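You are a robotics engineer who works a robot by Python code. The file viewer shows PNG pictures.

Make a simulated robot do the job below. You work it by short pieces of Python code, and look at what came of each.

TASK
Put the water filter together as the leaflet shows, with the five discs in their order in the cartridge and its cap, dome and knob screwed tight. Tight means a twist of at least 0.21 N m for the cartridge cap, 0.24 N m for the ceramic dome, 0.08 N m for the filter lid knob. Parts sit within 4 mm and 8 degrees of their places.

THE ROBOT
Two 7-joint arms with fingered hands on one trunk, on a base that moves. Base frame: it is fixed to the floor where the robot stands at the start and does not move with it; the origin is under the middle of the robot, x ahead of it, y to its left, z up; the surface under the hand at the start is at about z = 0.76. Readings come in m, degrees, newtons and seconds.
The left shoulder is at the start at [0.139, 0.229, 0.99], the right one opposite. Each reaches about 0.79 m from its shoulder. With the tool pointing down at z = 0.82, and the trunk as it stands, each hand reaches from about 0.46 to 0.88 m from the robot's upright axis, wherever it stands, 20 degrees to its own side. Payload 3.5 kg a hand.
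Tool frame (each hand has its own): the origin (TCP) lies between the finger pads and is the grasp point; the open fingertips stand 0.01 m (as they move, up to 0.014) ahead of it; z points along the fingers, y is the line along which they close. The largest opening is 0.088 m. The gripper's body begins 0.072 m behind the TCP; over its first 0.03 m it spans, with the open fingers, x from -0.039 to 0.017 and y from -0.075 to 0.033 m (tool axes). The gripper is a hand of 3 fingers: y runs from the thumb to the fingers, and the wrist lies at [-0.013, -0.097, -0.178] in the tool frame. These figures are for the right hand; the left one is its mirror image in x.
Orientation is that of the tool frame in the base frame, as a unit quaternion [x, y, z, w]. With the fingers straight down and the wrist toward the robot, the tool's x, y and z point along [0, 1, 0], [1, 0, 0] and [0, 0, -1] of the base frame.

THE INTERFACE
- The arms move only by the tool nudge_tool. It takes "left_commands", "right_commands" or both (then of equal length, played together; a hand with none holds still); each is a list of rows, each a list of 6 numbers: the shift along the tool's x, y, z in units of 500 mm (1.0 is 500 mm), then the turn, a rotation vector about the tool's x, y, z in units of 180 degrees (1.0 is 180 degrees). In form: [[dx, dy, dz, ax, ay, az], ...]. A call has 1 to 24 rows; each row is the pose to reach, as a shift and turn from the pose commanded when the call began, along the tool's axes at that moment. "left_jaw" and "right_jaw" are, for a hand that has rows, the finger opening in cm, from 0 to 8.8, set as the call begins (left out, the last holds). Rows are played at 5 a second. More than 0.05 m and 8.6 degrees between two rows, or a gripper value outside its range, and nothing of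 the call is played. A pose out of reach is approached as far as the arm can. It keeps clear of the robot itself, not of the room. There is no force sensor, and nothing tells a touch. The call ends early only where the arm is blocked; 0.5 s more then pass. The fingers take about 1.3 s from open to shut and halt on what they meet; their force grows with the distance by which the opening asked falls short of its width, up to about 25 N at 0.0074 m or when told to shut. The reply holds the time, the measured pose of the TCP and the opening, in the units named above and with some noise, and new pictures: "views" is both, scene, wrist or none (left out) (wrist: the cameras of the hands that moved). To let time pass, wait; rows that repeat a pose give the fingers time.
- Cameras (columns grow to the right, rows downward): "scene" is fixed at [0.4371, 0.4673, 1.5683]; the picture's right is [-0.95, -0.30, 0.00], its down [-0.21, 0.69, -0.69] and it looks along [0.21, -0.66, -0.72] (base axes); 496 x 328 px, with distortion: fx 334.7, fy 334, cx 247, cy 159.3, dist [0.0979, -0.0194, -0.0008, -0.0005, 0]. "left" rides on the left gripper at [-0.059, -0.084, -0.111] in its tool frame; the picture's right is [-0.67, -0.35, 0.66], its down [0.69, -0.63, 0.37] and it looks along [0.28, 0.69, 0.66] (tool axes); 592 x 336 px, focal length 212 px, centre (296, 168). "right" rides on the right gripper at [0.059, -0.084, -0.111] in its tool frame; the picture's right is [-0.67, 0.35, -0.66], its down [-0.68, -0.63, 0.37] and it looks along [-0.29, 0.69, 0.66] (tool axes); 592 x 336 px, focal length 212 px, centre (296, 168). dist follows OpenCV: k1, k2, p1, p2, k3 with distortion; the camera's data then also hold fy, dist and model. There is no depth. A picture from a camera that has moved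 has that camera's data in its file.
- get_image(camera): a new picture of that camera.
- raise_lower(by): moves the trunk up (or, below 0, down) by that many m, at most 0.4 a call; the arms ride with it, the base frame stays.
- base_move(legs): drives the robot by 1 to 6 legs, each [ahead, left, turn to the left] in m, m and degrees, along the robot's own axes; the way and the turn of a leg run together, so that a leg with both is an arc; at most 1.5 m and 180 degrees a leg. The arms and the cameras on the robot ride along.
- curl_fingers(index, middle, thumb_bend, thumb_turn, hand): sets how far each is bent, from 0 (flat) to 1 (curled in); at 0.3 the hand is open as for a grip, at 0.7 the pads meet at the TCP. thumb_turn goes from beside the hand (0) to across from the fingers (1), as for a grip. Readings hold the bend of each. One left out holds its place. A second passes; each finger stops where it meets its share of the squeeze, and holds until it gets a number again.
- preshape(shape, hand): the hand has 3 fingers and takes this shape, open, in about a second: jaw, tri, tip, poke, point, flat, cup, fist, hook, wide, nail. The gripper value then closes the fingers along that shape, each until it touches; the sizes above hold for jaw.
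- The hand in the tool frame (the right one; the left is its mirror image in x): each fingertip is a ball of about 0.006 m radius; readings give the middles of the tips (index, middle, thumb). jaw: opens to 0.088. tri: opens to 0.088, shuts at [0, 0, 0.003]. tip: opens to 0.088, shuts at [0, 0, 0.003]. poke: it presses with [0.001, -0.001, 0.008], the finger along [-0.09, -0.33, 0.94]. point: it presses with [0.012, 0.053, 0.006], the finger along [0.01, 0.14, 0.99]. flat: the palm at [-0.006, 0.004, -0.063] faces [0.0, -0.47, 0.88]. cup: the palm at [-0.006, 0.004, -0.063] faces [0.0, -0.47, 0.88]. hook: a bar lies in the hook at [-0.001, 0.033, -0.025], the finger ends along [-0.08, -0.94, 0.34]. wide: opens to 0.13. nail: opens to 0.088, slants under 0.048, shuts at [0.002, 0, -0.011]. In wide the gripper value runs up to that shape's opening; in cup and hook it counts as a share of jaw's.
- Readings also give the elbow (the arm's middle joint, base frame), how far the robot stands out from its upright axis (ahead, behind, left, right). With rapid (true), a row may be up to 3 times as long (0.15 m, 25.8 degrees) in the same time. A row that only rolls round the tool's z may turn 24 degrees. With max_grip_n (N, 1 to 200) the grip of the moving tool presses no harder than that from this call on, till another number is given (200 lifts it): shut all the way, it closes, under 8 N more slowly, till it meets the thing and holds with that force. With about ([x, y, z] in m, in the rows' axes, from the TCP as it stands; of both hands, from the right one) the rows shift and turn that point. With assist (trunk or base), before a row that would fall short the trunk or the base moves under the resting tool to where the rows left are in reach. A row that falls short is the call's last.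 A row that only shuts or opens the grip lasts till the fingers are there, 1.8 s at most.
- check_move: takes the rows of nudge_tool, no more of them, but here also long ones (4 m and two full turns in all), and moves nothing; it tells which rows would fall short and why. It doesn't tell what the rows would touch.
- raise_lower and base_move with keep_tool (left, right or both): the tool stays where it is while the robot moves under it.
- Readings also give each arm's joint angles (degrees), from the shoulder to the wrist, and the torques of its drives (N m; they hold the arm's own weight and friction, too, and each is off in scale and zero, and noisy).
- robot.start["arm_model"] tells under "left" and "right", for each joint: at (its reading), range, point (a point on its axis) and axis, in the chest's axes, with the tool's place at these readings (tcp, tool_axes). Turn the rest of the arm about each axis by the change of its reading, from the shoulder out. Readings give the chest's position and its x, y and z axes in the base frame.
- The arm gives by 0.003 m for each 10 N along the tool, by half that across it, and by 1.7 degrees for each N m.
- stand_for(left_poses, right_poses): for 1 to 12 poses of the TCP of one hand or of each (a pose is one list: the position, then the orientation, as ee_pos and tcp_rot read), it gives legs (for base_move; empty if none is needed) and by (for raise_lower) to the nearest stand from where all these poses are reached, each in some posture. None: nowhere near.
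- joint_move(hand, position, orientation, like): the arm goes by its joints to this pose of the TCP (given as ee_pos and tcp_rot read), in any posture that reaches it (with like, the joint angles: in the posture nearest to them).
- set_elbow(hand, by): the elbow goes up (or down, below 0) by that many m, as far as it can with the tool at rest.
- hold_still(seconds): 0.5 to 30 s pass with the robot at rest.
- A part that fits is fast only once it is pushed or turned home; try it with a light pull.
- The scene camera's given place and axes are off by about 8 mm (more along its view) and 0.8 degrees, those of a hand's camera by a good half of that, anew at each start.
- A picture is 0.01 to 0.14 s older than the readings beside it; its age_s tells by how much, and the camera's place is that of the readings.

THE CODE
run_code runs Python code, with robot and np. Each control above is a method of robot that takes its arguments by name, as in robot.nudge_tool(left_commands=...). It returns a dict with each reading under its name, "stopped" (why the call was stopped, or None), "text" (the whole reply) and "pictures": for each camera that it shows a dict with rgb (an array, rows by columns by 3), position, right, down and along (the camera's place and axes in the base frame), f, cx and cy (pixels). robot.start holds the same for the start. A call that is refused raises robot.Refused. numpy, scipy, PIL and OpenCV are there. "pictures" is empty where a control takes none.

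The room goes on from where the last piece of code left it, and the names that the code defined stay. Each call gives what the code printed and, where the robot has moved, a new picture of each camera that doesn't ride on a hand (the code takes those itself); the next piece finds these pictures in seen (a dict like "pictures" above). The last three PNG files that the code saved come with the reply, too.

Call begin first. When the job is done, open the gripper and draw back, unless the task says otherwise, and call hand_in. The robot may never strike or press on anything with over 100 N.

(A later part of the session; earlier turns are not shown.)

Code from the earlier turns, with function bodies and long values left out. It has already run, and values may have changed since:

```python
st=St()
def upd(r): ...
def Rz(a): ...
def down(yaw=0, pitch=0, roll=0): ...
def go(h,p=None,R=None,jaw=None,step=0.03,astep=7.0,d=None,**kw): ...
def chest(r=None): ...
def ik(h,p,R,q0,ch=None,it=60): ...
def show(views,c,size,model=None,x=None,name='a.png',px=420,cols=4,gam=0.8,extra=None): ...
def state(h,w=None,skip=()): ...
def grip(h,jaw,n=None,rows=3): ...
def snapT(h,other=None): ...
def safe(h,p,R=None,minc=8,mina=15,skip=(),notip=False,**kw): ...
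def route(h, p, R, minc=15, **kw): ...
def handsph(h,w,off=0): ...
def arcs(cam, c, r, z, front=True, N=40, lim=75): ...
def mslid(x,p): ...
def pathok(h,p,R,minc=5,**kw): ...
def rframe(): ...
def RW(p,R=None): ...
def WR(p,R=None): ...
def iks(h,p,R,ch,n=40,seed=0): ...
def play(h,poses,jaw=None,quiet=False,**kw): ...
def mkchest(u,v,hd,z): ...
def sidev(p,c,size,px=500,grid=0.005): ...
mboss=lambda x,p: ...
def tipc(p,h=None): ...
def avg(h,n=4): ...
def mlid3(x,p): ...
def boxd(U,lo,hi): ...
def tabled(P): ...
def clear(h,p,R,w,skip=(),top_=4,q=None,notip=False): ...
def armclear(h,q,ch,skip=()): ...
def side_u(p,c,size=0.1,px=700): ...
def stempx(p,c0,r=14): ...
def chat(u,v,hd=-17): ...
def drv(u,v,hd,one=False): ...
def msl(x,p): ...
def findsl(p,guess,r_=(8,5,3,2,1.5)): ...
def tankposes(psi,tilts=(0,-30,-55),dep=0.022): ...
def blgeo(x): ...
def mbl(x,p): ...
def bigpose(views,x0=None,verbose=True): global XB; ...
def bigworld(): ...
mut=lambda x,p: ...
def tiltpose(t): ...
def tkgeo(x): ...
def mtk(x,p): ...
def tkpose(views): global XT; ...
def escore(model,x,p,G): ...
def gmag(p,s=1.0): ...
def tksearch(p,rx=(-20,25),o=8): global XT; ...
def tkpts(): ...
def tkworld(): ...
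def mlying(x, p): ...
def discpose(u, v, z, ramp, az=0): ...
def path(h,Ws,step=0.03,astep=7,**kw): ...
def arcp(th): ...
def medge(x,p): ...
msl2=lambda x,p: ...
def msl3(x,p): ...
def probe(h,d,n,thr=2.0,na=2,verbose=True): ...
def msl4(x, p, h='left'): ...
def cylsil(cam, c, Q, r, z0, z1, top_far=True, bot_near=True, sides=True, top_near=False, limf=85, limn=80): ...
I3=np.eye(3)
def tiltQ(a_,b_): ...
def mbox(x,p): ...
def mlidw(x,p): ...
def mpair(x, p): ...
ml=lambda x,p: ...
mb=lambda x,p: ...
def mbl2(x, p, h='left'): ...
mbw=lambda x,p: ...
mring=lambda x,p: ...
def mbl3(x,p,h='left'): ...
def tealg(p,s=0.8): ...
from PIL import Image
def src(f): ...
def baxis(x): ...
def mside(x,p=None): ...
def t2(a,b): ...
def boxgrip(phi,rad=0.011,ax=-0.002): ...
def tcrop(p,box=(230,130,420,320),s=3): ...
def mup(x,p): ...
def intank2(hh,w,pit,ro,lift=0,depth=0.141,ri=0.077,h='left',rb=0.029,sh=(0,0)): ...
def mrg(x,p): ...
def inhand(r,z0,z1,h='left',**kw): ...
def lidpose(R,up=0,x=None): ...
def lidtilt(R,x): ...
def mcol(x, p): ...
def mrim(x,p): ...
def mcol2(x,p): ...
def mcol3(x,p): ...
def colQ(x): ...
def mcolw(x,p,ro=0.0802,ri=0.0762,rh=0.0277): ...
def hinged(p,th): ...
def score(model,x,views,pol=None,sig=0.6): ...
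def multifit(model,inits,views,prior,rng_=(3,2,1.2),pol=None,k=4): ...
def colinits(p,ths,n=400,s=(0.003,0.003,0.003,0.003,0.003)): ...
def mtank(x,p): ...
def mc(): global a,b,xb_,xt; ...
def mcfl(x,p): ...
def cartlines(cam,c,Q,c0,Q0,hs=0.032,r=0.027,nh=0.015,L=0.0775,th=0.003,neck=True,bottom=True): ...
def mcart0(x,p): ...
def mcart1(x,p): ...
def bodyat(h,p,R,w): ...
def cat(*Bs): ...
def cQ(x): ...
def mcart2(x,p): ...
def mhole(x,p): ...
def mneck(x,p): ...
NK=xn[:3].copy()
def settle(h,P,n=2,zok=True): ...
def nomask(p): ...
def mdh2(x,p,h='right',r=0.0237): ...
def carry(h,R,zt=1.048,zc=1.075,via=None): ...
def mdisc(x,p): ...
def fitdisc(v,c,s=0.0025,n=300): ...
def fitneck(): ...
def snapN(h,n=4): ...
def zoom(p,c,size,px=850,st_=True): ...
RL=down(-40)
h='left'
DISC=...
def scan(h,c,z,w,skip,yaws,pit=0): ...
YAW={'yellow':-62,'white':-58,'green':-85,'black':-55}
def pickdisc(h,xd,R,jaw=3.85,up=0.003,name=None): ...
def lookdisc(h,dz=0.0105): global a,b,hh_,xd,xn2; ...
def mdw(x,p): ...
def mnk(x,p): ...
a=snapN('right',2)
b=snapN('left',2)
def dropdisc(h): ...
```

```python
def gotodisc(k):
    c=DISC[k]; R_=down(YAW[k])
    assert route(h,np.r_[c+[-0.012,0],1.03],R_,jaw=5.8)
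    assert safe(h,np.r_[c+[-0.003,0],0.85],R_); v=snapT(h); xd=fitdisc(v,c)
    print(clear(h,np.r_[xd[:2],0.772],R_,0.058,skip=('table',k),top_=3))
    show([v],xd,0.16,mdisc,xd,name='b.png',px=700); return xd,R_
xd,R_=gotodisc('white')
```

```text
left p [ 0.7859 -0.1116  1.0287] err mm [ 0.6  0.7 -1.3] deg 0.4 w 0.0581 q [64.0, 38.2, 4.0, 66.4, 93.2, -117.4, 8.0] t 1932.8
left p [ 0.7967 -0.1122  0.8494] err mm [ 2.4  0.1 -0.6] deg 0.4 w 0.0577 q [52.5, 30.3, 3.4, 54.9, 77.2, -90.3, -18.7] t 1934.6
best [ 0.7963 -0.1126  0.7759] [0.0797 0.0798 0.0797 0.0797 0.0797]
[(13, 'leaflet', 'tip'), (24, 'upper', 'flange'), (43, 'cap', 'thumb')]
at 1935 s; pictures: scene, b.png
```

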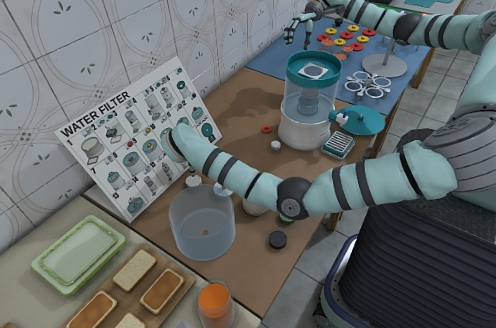

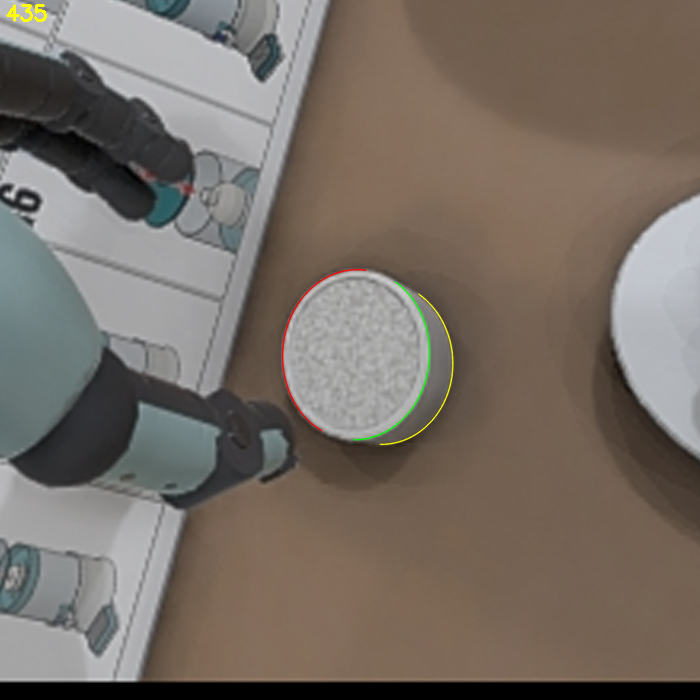

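```python
vs=pickdisc(h,xd,R_,name='white',up=0.004)
```

```text
left p [ 0.7979 -0.114   0.803 ] err mm [ 1.6 -1.4 -2. ] deg 0.4 w 0.0577 q [52.3, 28.5, 3.1, 47.0, 74.6, -82.3, -27.4] t 1936.0
best [ 0.7971 -0.1131  0.7764] [0.0792 0.0792 0.0792 0.0792 0.0792]
  off [-2.1  0.   3. ]
left p [ 0.7975 -0.1124  0.7749] err mm [ 2.1  0.7 -2. ] deg 0.4 w 0.0527 q [52.7, 27.3, 3.1, 41.2, 73.5, -77.2, -33.3] t 1940.0
   tips [[-0.0065, 0.0319, 0.0039], [0.0071, 0.0331, 0.0026], [-0.0005, -0.0325, 0.0036]] bend [0.46, 0.46, 0.46, 0.99]
    [ 0.7969 -0.1137  0.7743] [-0.1  0.   0.1]
    [ 0.7966 -0.1135  0.7731] [ 0.1 -0.3 -0.7]
    [ 0.7971 -0.1139  0.7715] [ 0.9 -0.5 -0.9]
    [ 0.7981 -0.1141  0.7716] [ 0.3 -0.2 -0.3]
    [ 0.7977 -0.1135  0.7698] [-0.3 -0.2 -1.5]
grip z [ 0.7981 -0.1143  0.7747]
left p [ 0.7981 -0.1144  0.7747] err mm [ 2.7 -1.3 -0.7] deg 0.4 w 0.046 q [52.8, 27.3, 3.1, 40.9, 73.4, -77.0, -33.6] t 1949.0
   tips [[-0.0061, 0.0289, 0.0031], [0.0072, 0.0288, 0.0043], [0.0, -0.0304, 0.002]] bend [0.49, 0.49, 0.5, 1.0]
left p [ 0.7981 -0.1144  0.7747] err mm [ 2.7 -1.3 -0.7] deg 0.4 w 0.0405 q [52.8, 27.3, 3.1, 40.9, 73.4, -77.0, -33.6] t 1950.5
   tips [[-0.0076, 0.0265, 0.0029], [0.0066, 0.0272, 0.003], [-0.0007, -0.0272, 0.0027]] bend [0.51, 0.51, 0.53, 1.0]
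0.0404 [[-0.0081, 0.0264, 0.0031], [0.0084, 0.0273, 0.0029], [0.0008, -0.0268, 0.0031]]
at 1956 s; pictures: scene, a.png
```

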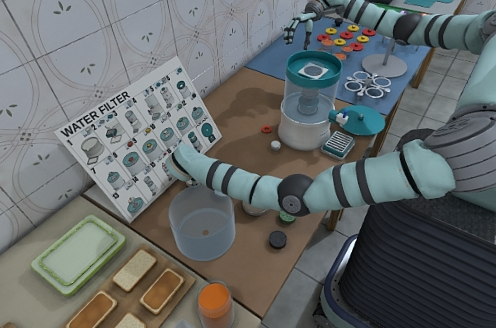

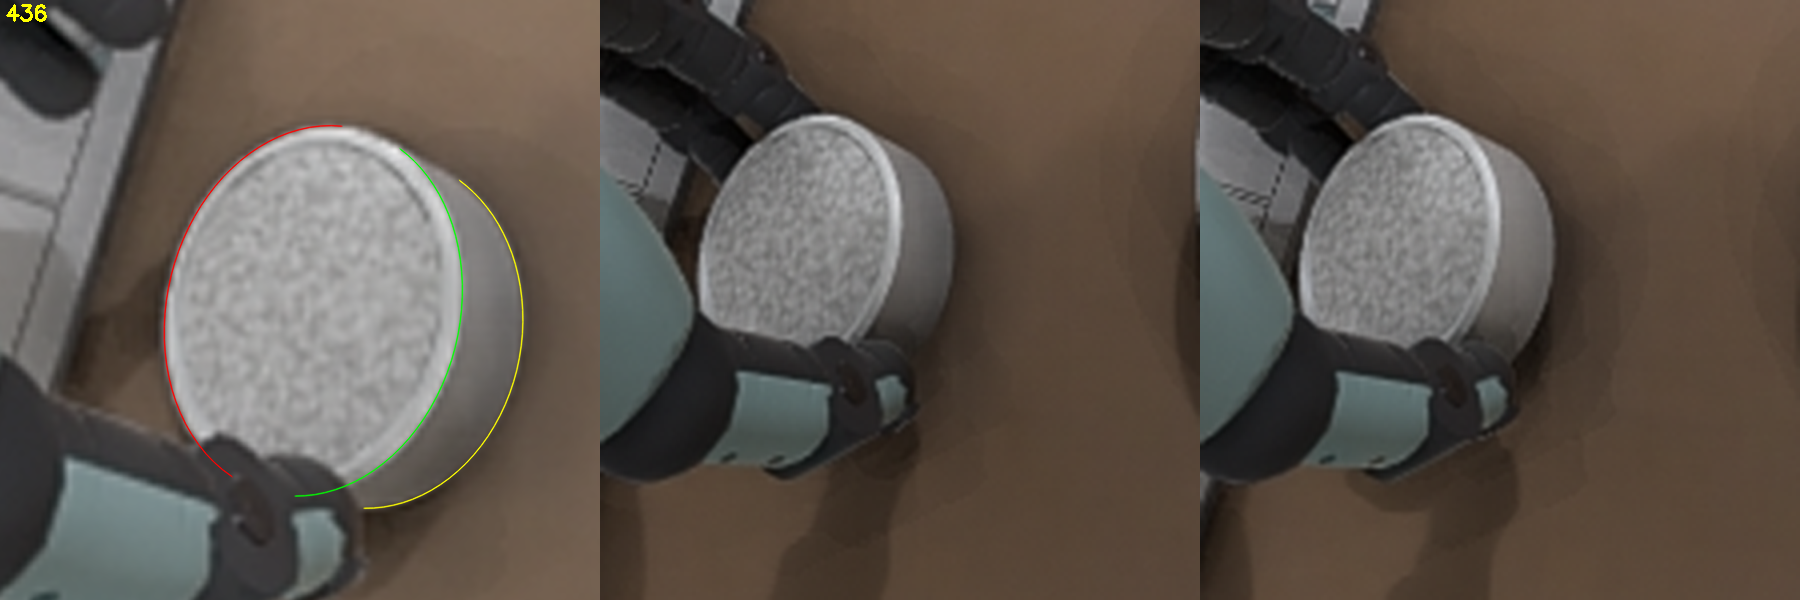

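```python
ok=carry(h,RL,via=[-0.02,-0.03],zt=1.040,zc=1.07); print(st.r['left_grip_width'])
lookdisc(h,dz=0.012)
```

```text
[(33, 'leaflet', 'finger'), (31, 'lower', 'tip'), (23, 'cfloor', 'tip')] [np.float64(0.394), np.float64(0.116), np.float64(0.106)]
left p [ 0.5154 -0.4299  1.04  ] err mm [0.4 2.3 0. ] deg 0.2 w 0.0404 q [77.6, 14.5, -40.9, 101.7, 85.6, -131.4, 100.2] t 1963.2
0.0404
best [ 0.5152 -0.4317  1.0276 -0.0007 -0.0004] [0.069  0.0683 0.0689 0.0684 0.0673 0.0684]
fit [ 0.5153 -0.4333  1.024 ] [(38, 0.39), (68, 0.1)]
to neck [-0.1  1.6  3.5] to tcp [ -0.2  -1.7 -12.4]
at 1964 s; pictures: scene, a.png
```

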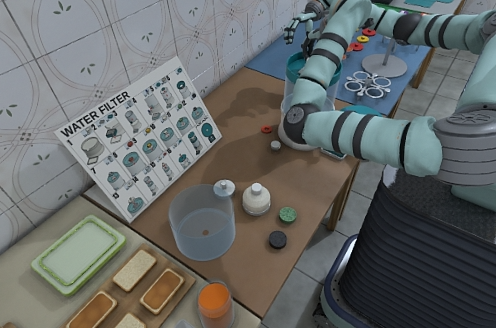

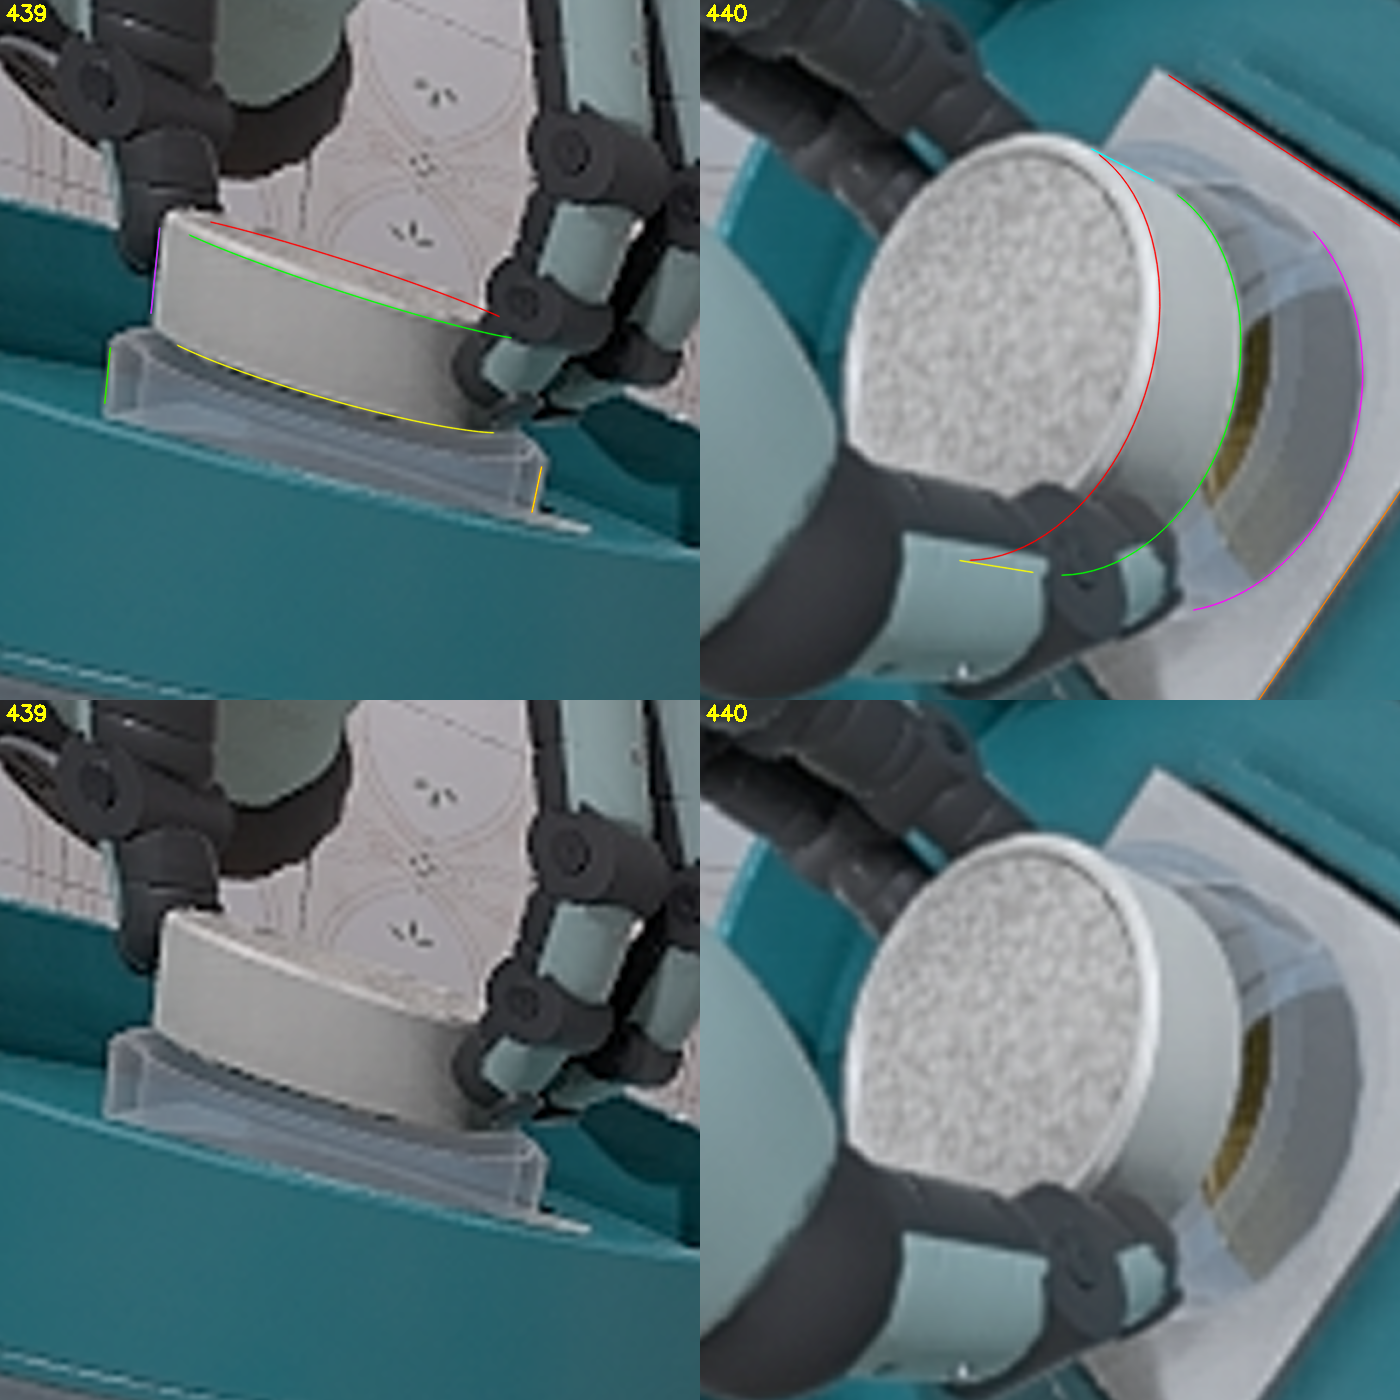

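```python
go(h,d=[-0.0002,-0.0016,-0.002])
probe(h,[0,0,-0.001],7,thr=1.3,na=1)
a=snapN('right',2); b=snapN('left',2); show([a,b],NK+[0,0,0.005],0.065,name='b.png',px=850)
```

```text
left p [ 0.5157 -0.4327  1.0381] err mm [0.9 1.1 0.1] deg 0.2 w 0.0402 q [77.4, 14.2, -41.0, 101.3, 85.0, -130.9, 99.8] t 1964.8
  p [ 0.5158 -0.4332  1.036 ] lag -1.2 F [-0.1  0.2  0.1] w 0.0399
  p [ 0.5157 -0.4324  1.0368] lag 0.6 F [-0.   0.4  0.4] w 0.0406
  p [ 0.5145 -0.4331  1.0353] lag 0.1 F [ 0.1  0.3 -0. ] w 0.0403
  p [ 0.5149 -0.4334  1.0335] lag -0.7 F [ 0.2  0.1 -1.3] w 0.0404
at 1972 s; pictures: scene, b.png
```

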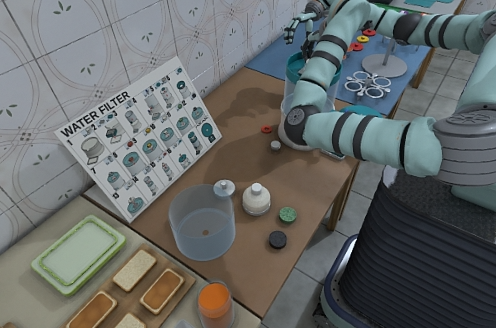

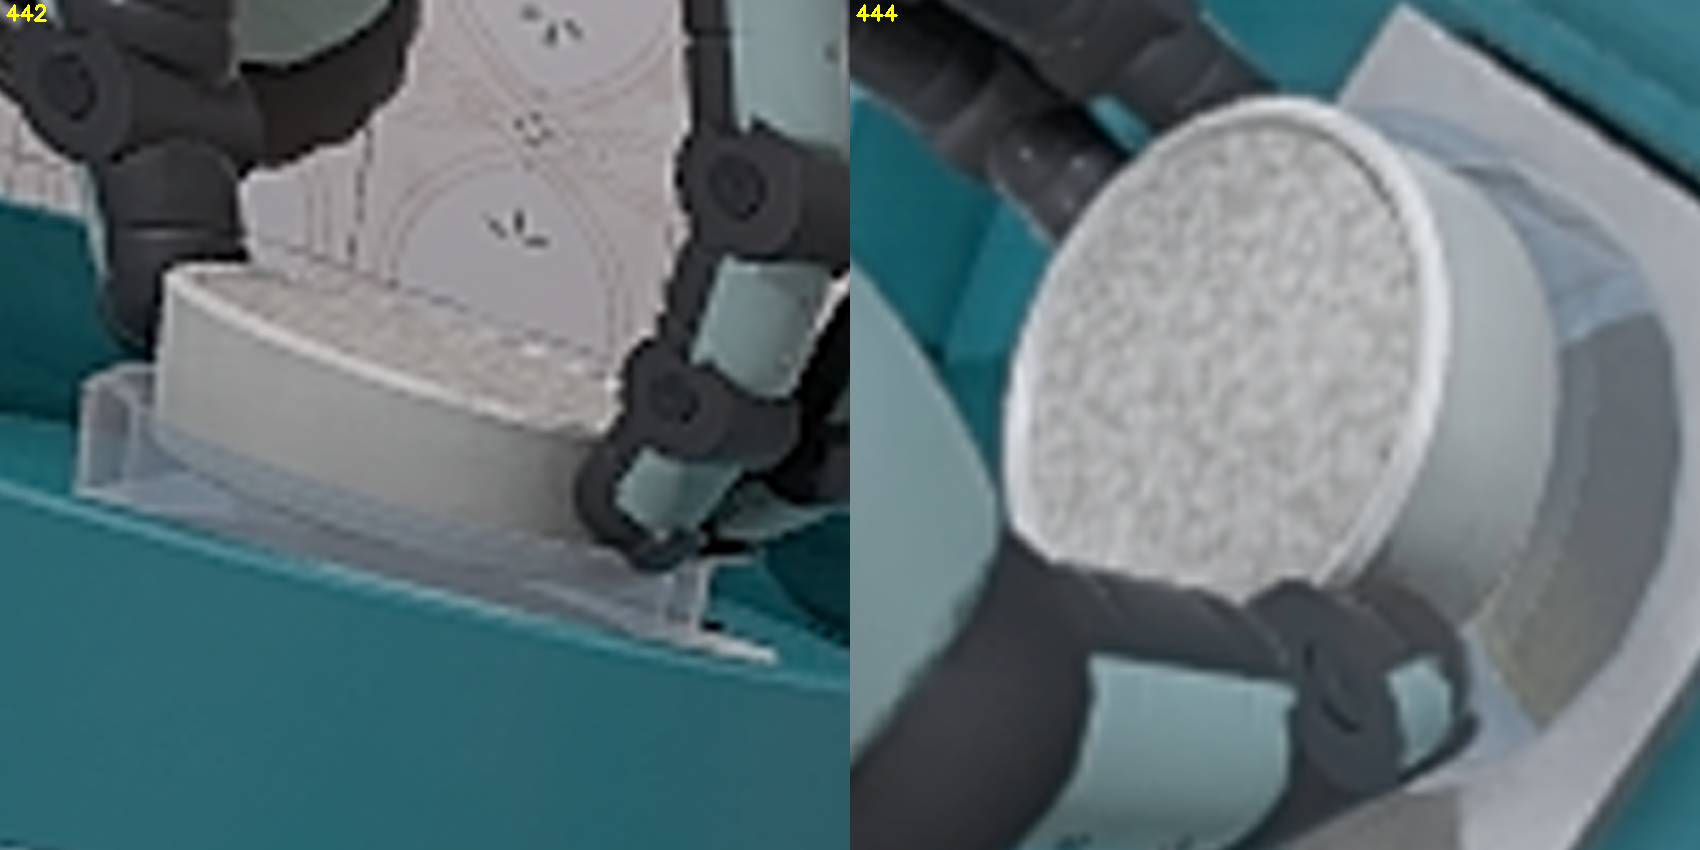

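```python
go(h,d=[-0.0003,0,0.0006],quiet=True); dropdisc(h)
Image.open('b.png').save('c.png')
xd,R_=gotodisc('green')
```

```text
left p [ 0.5143 -0.4334  1.0338] err mm [-0.2  0.4 -0.8] deg 0.2 w 0.0601 q [76.9, 14.0, -41.3, 101.3, 84.2, -130.4, 99.4] t 1973.8
   tips [[-0.0085, 0.0356, 0.004], [0.0067, 0.0358, 0.0035], [-0.0001, -0.0363, 0.0029]] bend [0.43, 0.43, 0.43, 0.99]
left p [ 0.5157 -0.4336  1.0747] err mm [1.2 0.2 0.1] deg 0.2 w 0.0601 q [83.1, 15.4, -39.7, 99.7, 91.8, -133.7, 102.7] t 1975.1
left p [ 0.4883 -0.0692  1.0297] err mm [ 1.8  3.1 -0.3] deg 0.1 w 0.0592 q [26.5, 52.4, 18.0, 133.5, 144.3, -132.0, 36.2] t 1979.7
left p [ 0.4972 -0.072   0.8489] err mm [ 1.7  0.3 -1.1] deg 0.2 w 0.0592 q [7.9, 21.5, 15.9, 126.5, 112.9, -136.5, 4.3] t 1982.1
best [ 0.4973 -0.0721  0.7764] [0.0737 0.0737 0.0736 0.0737 0.0737]
[(15, 'black', 'thumb'), (32, 'dome', 'finger'), (51, 'domek', 'palm')]
at 1983 s; pictures: scene, c.png, b.png
```

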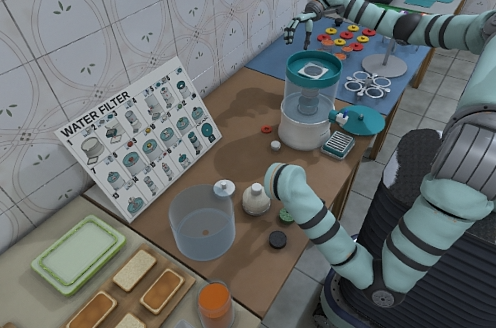

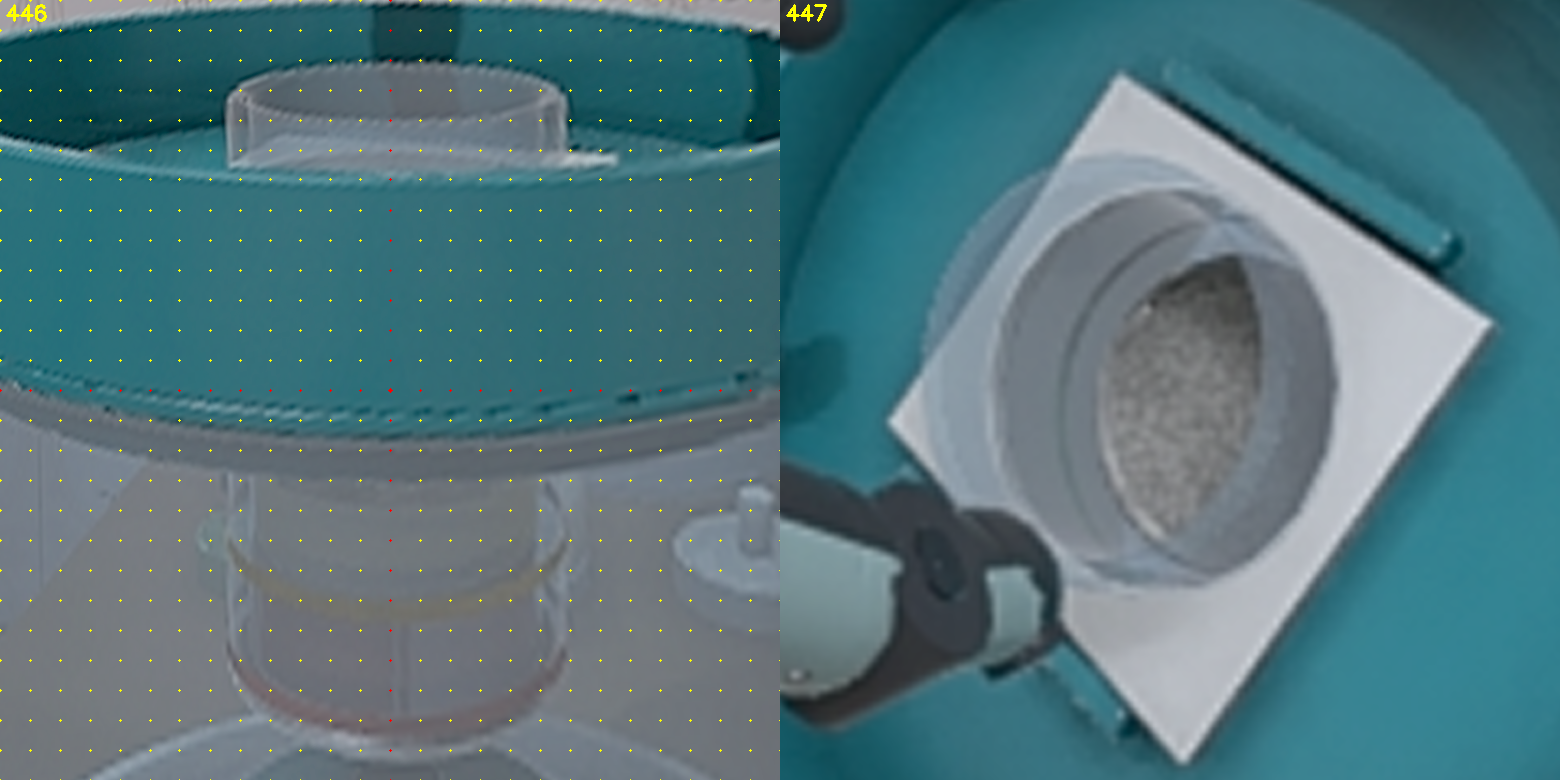

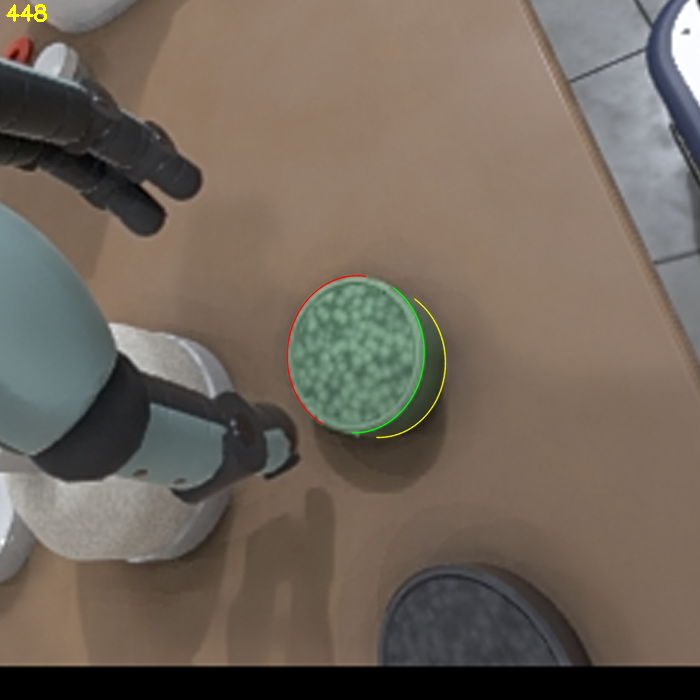

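```python
state(h)
q,e=ik(h,np.r_[xd[:2],0.77],R_,np.array(st.r['left_joint angles'],float),chest(),40); print(q.round(),armclear(h,q,chest()))
if armclear(h,q,chest())[0]<40:
    r=upd(robot.set_elbow(hand='left',by=0.08)); print(r['left_joint angles']); state(h)
vs=pickdisc(h,xd,R_,name='green',up=0.004)
```

```text
clear [(46, 'dome', 'tip'), (63, 'domek', 'tip'), (64, 'green', 'tip'), (67, 'black', 'tip')] arm (138, 'table') elbow [0.2294 0.1744 0.8715] chest z 1.1512
[   6.    5.   21.  117.   96. -137.  -17.] (105, 'table')
left p [ 0.498  -0.0714  0.8035] err mm [ 0.7  0.7 -1.5] deg 0.5 w 0.0592 q [6.0, 13.4, 17.3, 121.2, 103.8, -135.3, -7.7] t 1983.5
best [ 0.4992 -0.0721  0.7753] [0.0731 0.0735 0.072  0.0734 0.0716]
  off [-0.7 -0.6  1.4]
left p [ 0.501  -0.0719  0.7752] err mm [ 2.4  0.6 -0.4] deg 0.3 w 0.0536 q [4.2, 12.6, 15.8, 117.3, 96.6, -127.6, -17.0] t 1987.5
   tips [[-0.0082, 0.0323, 0.0038], [0.0074, 0.0316, 0.0036], [0.0004, -0.0319, 0.003]] bend [0.45, 0.46, 0.46, 0.99]
    [ 0.5015 -0.0714  0.7749] [ 0.3 -0.5 -0.8]
    [ 0.5001 -0.072   0.7717] [-0.2 -0.1  0.1]
    [ 0.5005 -0.0728  0.7716] [-0.3 -0.1 -0.1]
    [ 0.499  -0.0701  0.7693] [-0.4  0.1 -1.1]
    [ 0.5005 -0.0723  0.7702] [ 2.  -1.4 -6.2]
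grip z [ 0.5006 -0.0734  0.7743]
left p [ 0.5006 -0.0735  0.7743] err mm [ 2.  -1.  -1.1] deg 0.3 w 0.0465 q [4.1, 12.9, 15.7, 117.3, 96.6, -127.2, -17.1] t 1995.8
   tips [[-0.0071, 0.0286, 0.0032], [0.0071, 0.0299, 0.0028], [0.0003, -0.03, 0.003]] bend [0.49, 0.49, 0.49, 1.0]
left p [ 0.5006 -0.0735  0.7743] err mm [ 2.  -1.  -1.1] deg 0.3 w 0.0404 q [4.1, 12.9, 15.7, 117.3, 96.6, -127.2, -17.1] t 1997.3
   tips [[-0.0071, 0.0264, 0.003], [0.0073, 0.026, 0.0029], [0.0003, -0.029, 0.0016]] bend [0.51, 0.52, 0.53, 1.0]
0.0405 [[-0.0069, 0.0274, 0.0037], [0.0073, 0.026, 0.0029], [0.0002, -0.027, 0.003]]
at 2003 s; pictures: scene, a.png
```

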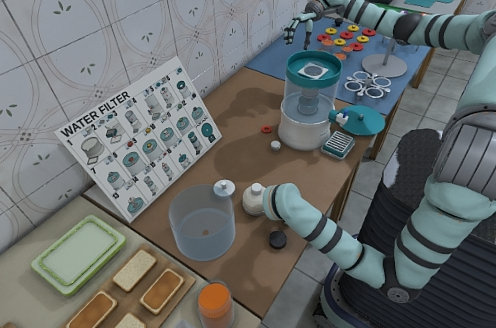

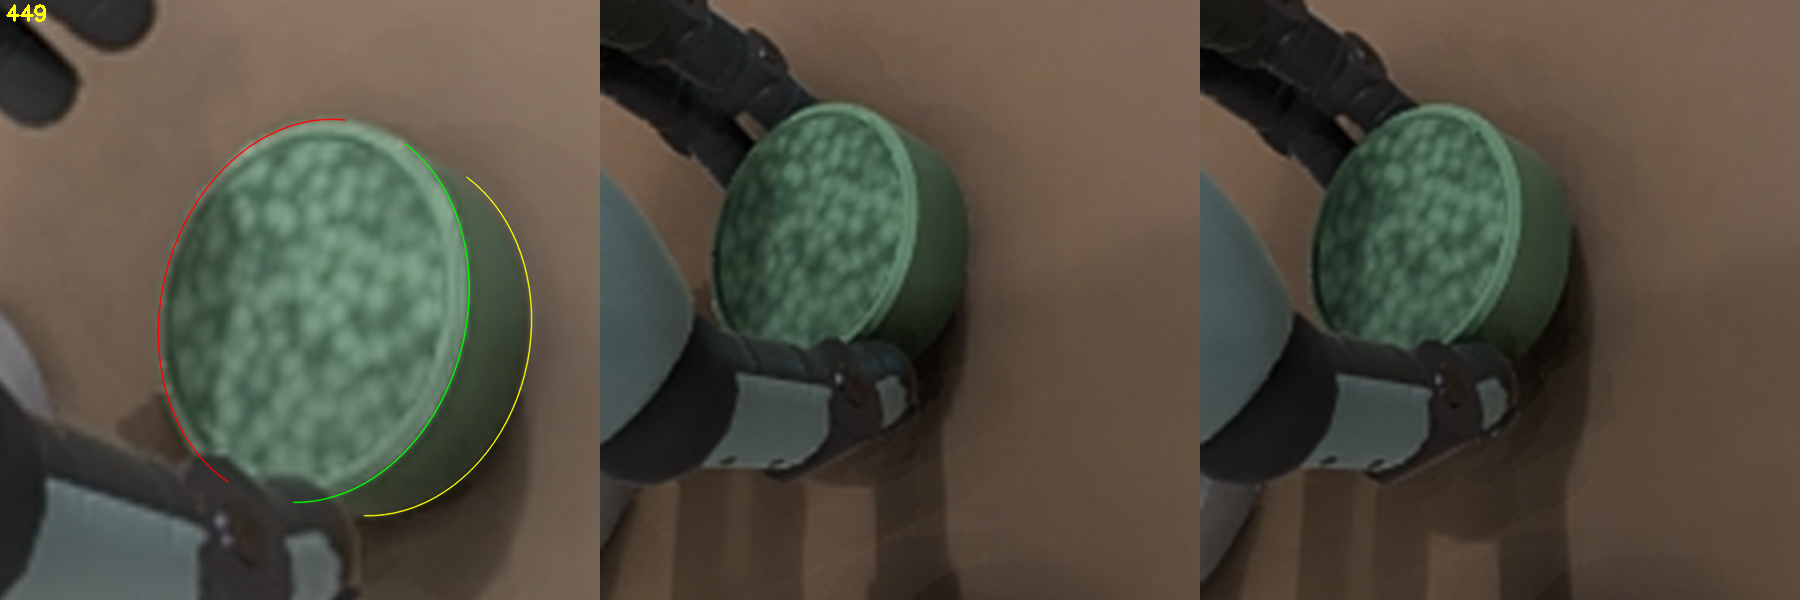

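```python
ok=carry(h,RL,via=[0.045,-0.12],zt=1.040,zc=1.07); print(ok,st.r['left_grip_width'])
lookdisc(h,dz=0.012)
```

```text
[(29, 'dome', 'finger'), (31, 'lower', 'tip'), (23, 'cfloor', 'tip')] [np.float64(0.327), np.float64(0.116), np.float64(0.106)]
left p [ 0.5158 -0.4311  1.0391] err mm [ 0.8  1.1 -0.9] deg 0.4 w 0.0405 q [78.1, 15.1, -41.5, 101.5, 85.7, -130.1, 99.8] t 2008.9
True 0.0405
best [ 0.5135 -0.4333  1.028   0.0011  0.0014] [0.0691 0.0645 0.0677 0.0643 0.0653 0.0694]
fit [ 0.5154 -0.433   1.0245] [(28, 0.25), (40, 0.15)]
to neck [-1.8 -0.3  3.6] to tcp [ -2.2  -2.2 -11.2]
at 2010 s; pictures: scene, a.png
```

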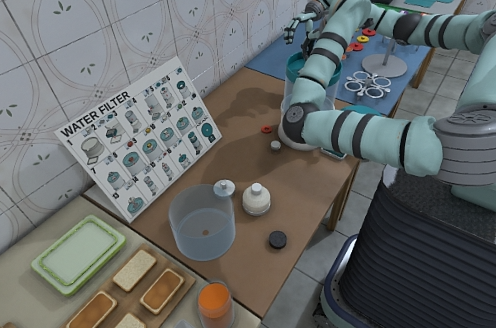

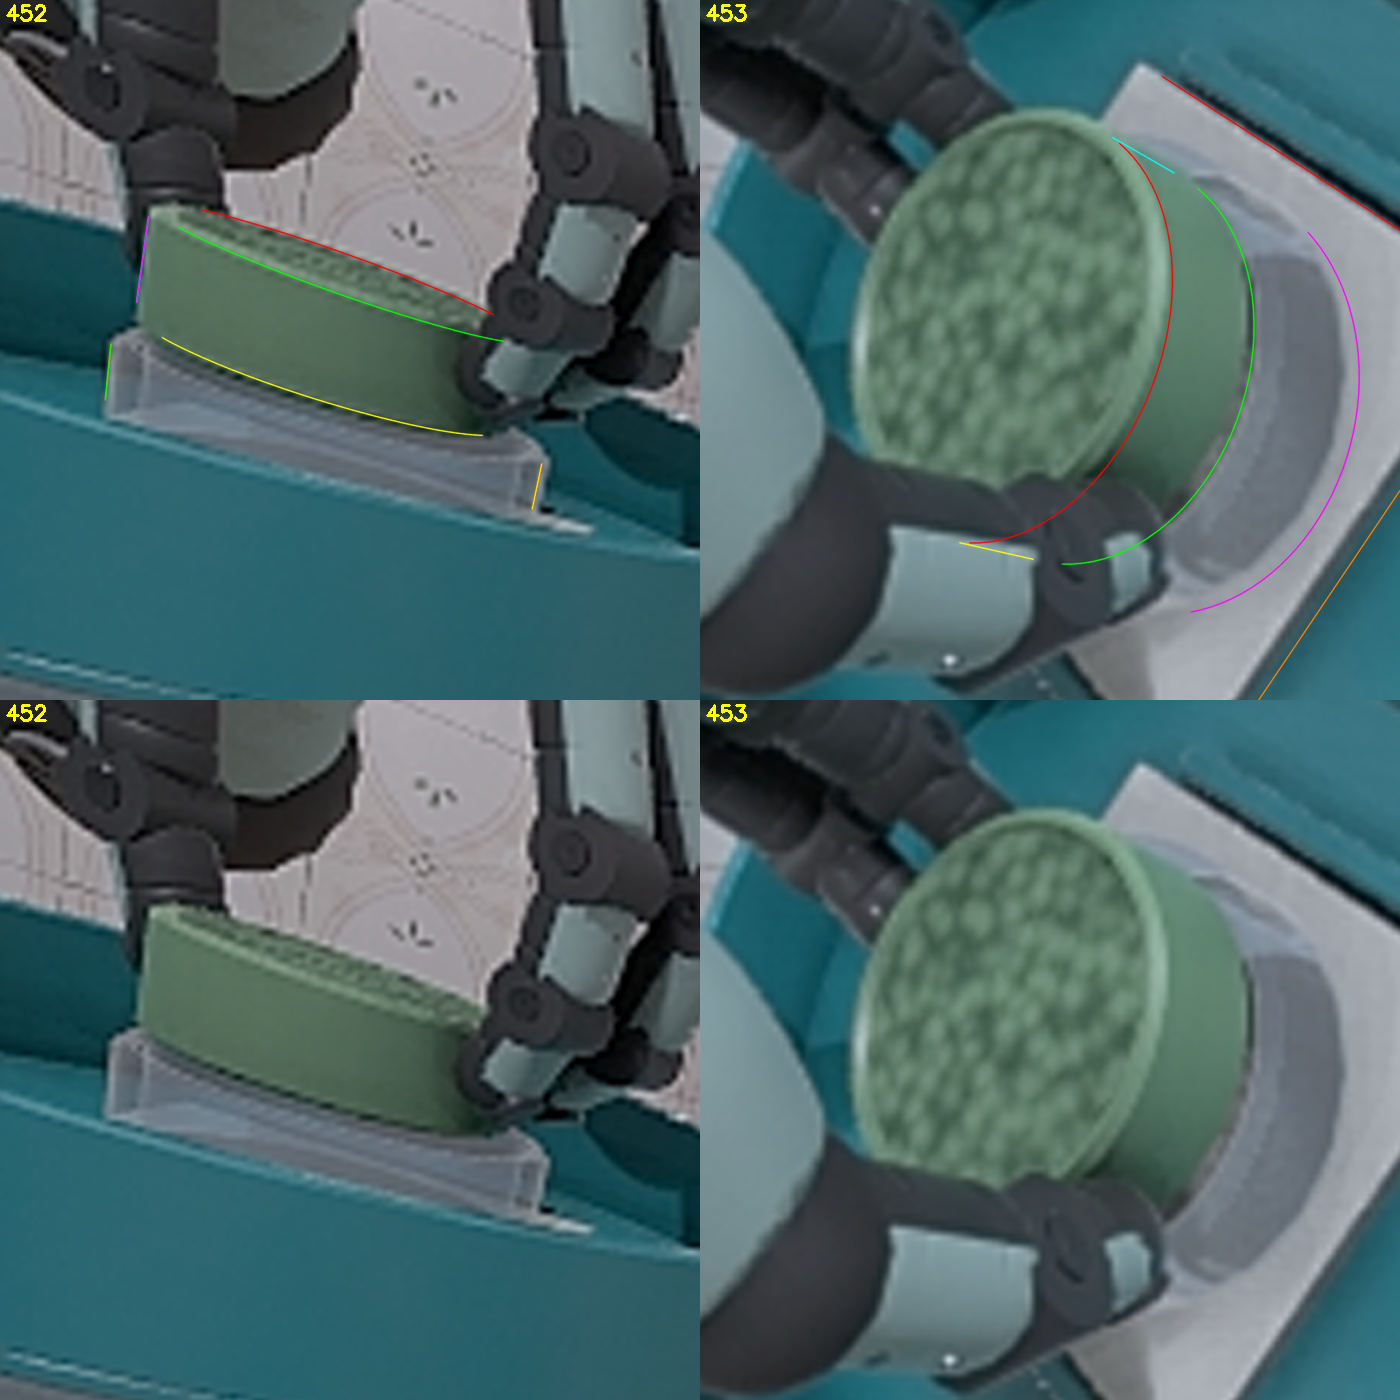

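```python
go(h,d=[0.0013,0.0003,-0.002])
probe(h,[0,0,-0.001],7,thr=1.3,na=1)
a=snapN('right',2); b=snapN('left',2); show([a,b],NK+[0,0,0.005],0.065,name='b.png',px=850)
```

```text
left p [ 0.5167 -0.4317  1.038 ] err mm [0.4 0.2 0. ] deg 0.4 w 0.0404 q [77.9, 15.0, -41.6, 101.3, 85.2, -129.8, 99.4] t 2010.6
  p [ 0.5149 -0.4308  1.0373] lag 0.2 F [-0.3  0.4  0.6] w 0.0405
  p [ 0.5157 -0.4315  1.036 ] lag -0.2 F [-0.6  0.   0. ] w 0.0405
  p [ 0.5158 -0.4317  1.0349] lag -0.3 F [-0.9 -0.2 -0. ] w 0.0405
  p [ 0.5165 -0.4309  1.0341] lag -0.1 F [-0.2  0.1 -0. ] w 0.0404
  p [ 0.5166 -0.4311  1.0337] lag 0.5 F [ 0.1 -0.3 -2.4] w 0.0401
at 2019 s; pictures: scene, b.png
```

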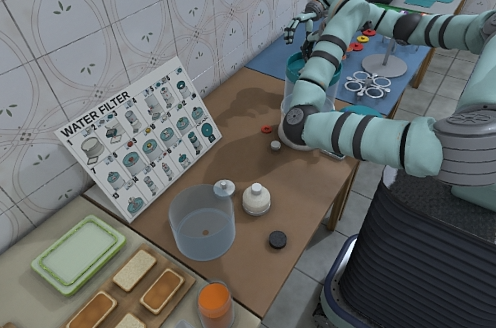

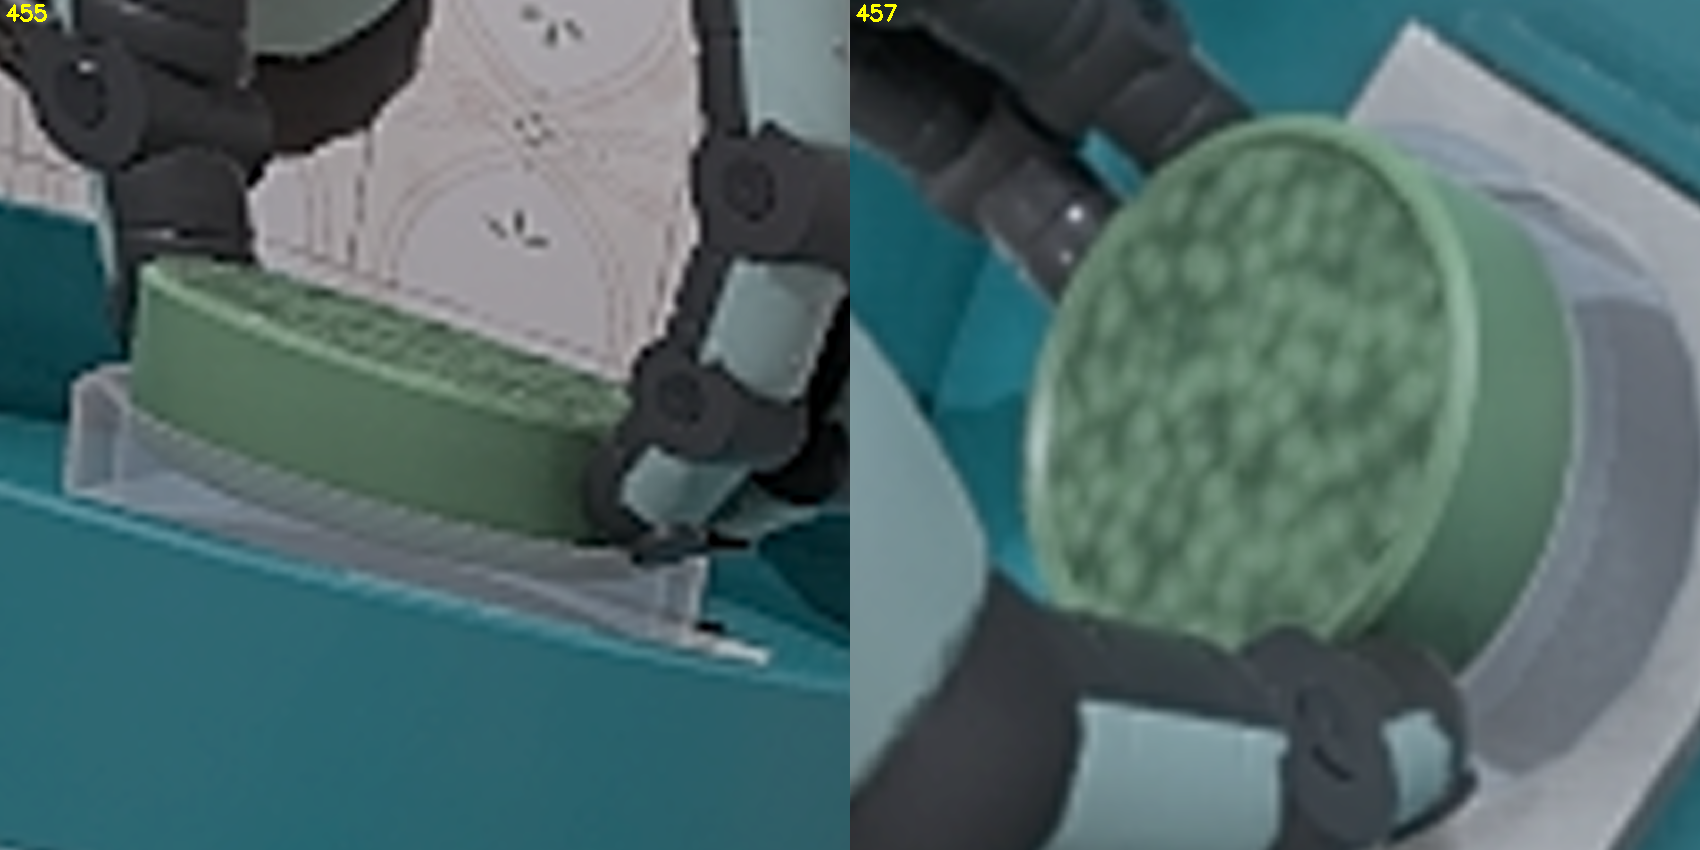

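```python
go(h,d=[0.0003,0,0.0009],quiet=True); dropdisc(h)
Image.open('b.png').save('c.png')
YAW['black']=-60
xd,R_=gotodisc('black'); state(h)
q,e=ik(h,np.r_[xd[:2],0.77],R_,np.array(st.r['left_joint angles'],float),chest(),40); print(q.round(),armclear(h,q,chest()))
```

```text
left p [ 0.5173 -0.431   1.0328] err mm [ 0.7  0.9 -1.1] deg 0.4 w 0.061 q [77.3, 15.0, -41.8, 101.5, 84.4, -129.2, 98.8] t 2020.6
   tips [[-0.0087, 0.0352, 0.0035], [0.0078, 0.0357, 0.0035], [0.0001, -0.0365, 0.0033]] bend [0.43, 0.43, 0.41, 0.99]
left p [ 0.5163 -0.4312  1.0743] err mm [-0.3  0.7  0.4] deg 0.4 w 0.0609 q [82.9, 15.7, -39.4, 99.9, 91.8, -133.5, 102.0] t 2021.8
left p [0.496  0.0096 1.0294] err mm [ 0.4  1.6 -0.6] deg 0.1 w 0.0586 q [11.4, 53.7, 37.1, 135.8, 139.8, -133.7, 45.2] t 2027.3
left p [0.5062 0.0091 0.8488] err mm [ 1.6  1.1 -1.2] deg 0.1 w 0.0586 q [2.9, 15.5, 32.6, 129.2, 105.5, -136.7, 8.8] t 2029.7
best [0.5094 0.0091 0.7756] [0.0724 0.0722 0.072  0.0721 0.0726]
[(35, 'dome', 'finger'), (61, 'domek', 'finger'), (78, 'upper', 'palm')]
clear [(56, 'dome', 'tip'), (63, 'black', 'tip'), (70, 'domek', 'finger'), (78, 'table', 'tip')] arm (157, 'orange') elbow [0.1954 0.1567 0.8607] chest z 1.1514
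[   6.   -1.   39.  119.   87. -133.  -16.] (117, 'table')
at 2030 s; pictures: scene, c.png, b.png
```

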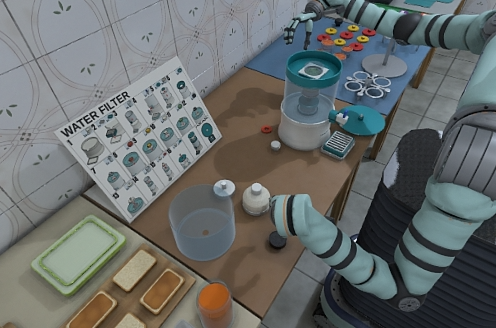

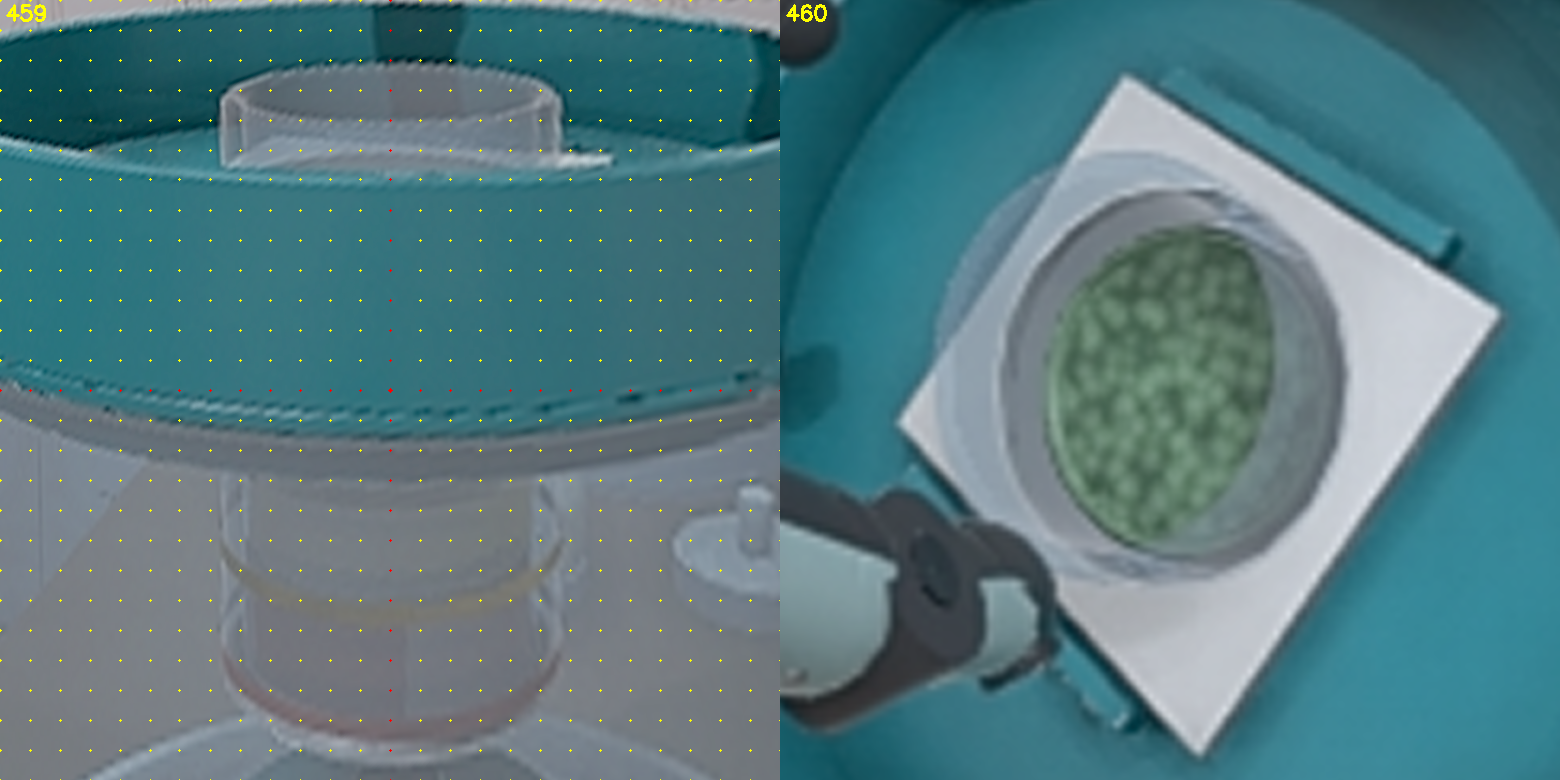

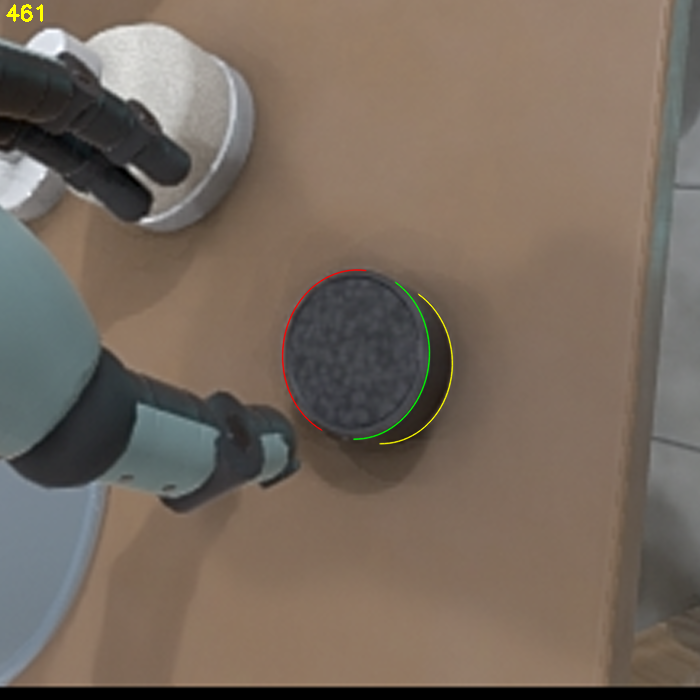

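```python
vs=pickdisc(h,xd,R_,name='black',up=0.004)
```

```text
left p [0.5121 0.0092 0.8037] err mm [ 2.7  0.1 -1.3] deg 0.0 w 0.0586 q [0.2, 12.9, 30.3, 123.6, 94.4, -125.1, -5.6] t 2031.1
best [0.5087 0.0074 0.7753] [0.069  0.0691 0.0694 0.0689 0.069 ]
  off [-2.  -0.7  2. ]
left p [0.5091 0.0076 0.7753] err mm [ 2.1  0.8 -0.8] deg 0.0 w 0.0524 q [-2.3, 12.0, 27.9, 120.3, 88.3, -116.7, -13.6] t 2035.0
   tips [[-0.0068, 0.0328, 0.0031], [0.0078, 0.0328, 0.0029], [0.0004, -0.0319, 0.0027]] bend [0.46, 0.46, 0.46, 1.0]
    [0.5099 0.0068 0.7735] [0.1 0.  0. ]
    [0.5098 0.0078 0.7731] [-0.2 -0.1  0.1]
    [0.5093 0.0081 0.7725] [-0.4  0.4  0.8]
    [0.5076 0.0079 0.7696] [-0.2  0.5  1. ]
    [0.5079 0.0078 0.7691] [-0.6  0.3 -1. ]
    [0.5085 0.0062 0.7704] [-0.3  0.3 -6.2]
grip z [0.5081 0.0075 0.7742]
left p [0.508  0.0074 0.7742] err mm [ 1.   0.6 -0.6] deg 0.0 w 0.0457 q [-2.5, 12.1, 27.6, 120.1, 88.0, -116.2, -14.0] t 2045.0
   tips [[-0.0079, 0.0286, 0.0039], [0.0072, 0.0287, 0.0028], [-0.0005, -0.03, 0.0021]] bend [0.49, 0.49, 0.5, 1.0]
left p [0.508  0.0075 0.7742] err mm [ 1.   0.7 -0.6] deg 0.1 w 0.0411 q [-2.5, 12.1, 27.6, 120.1, 88.0, -116.2, -14.0] t 2046.3
   tips [[-0.0084, 0.026, 0.0025], [0.0076, 0.0267, 0.0028], [-0.0003, -0.0277, 0.002]] bend [0.51, 0.51, 0.53, 1.0]
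0.0406 [[-0.0061, 0.0261, 0.0042], [0.0086, 0.0269, 0.0026], [-0.0004, -0.0273, 0.0029]]
at 2052 s; pictures: scene, a.png
```

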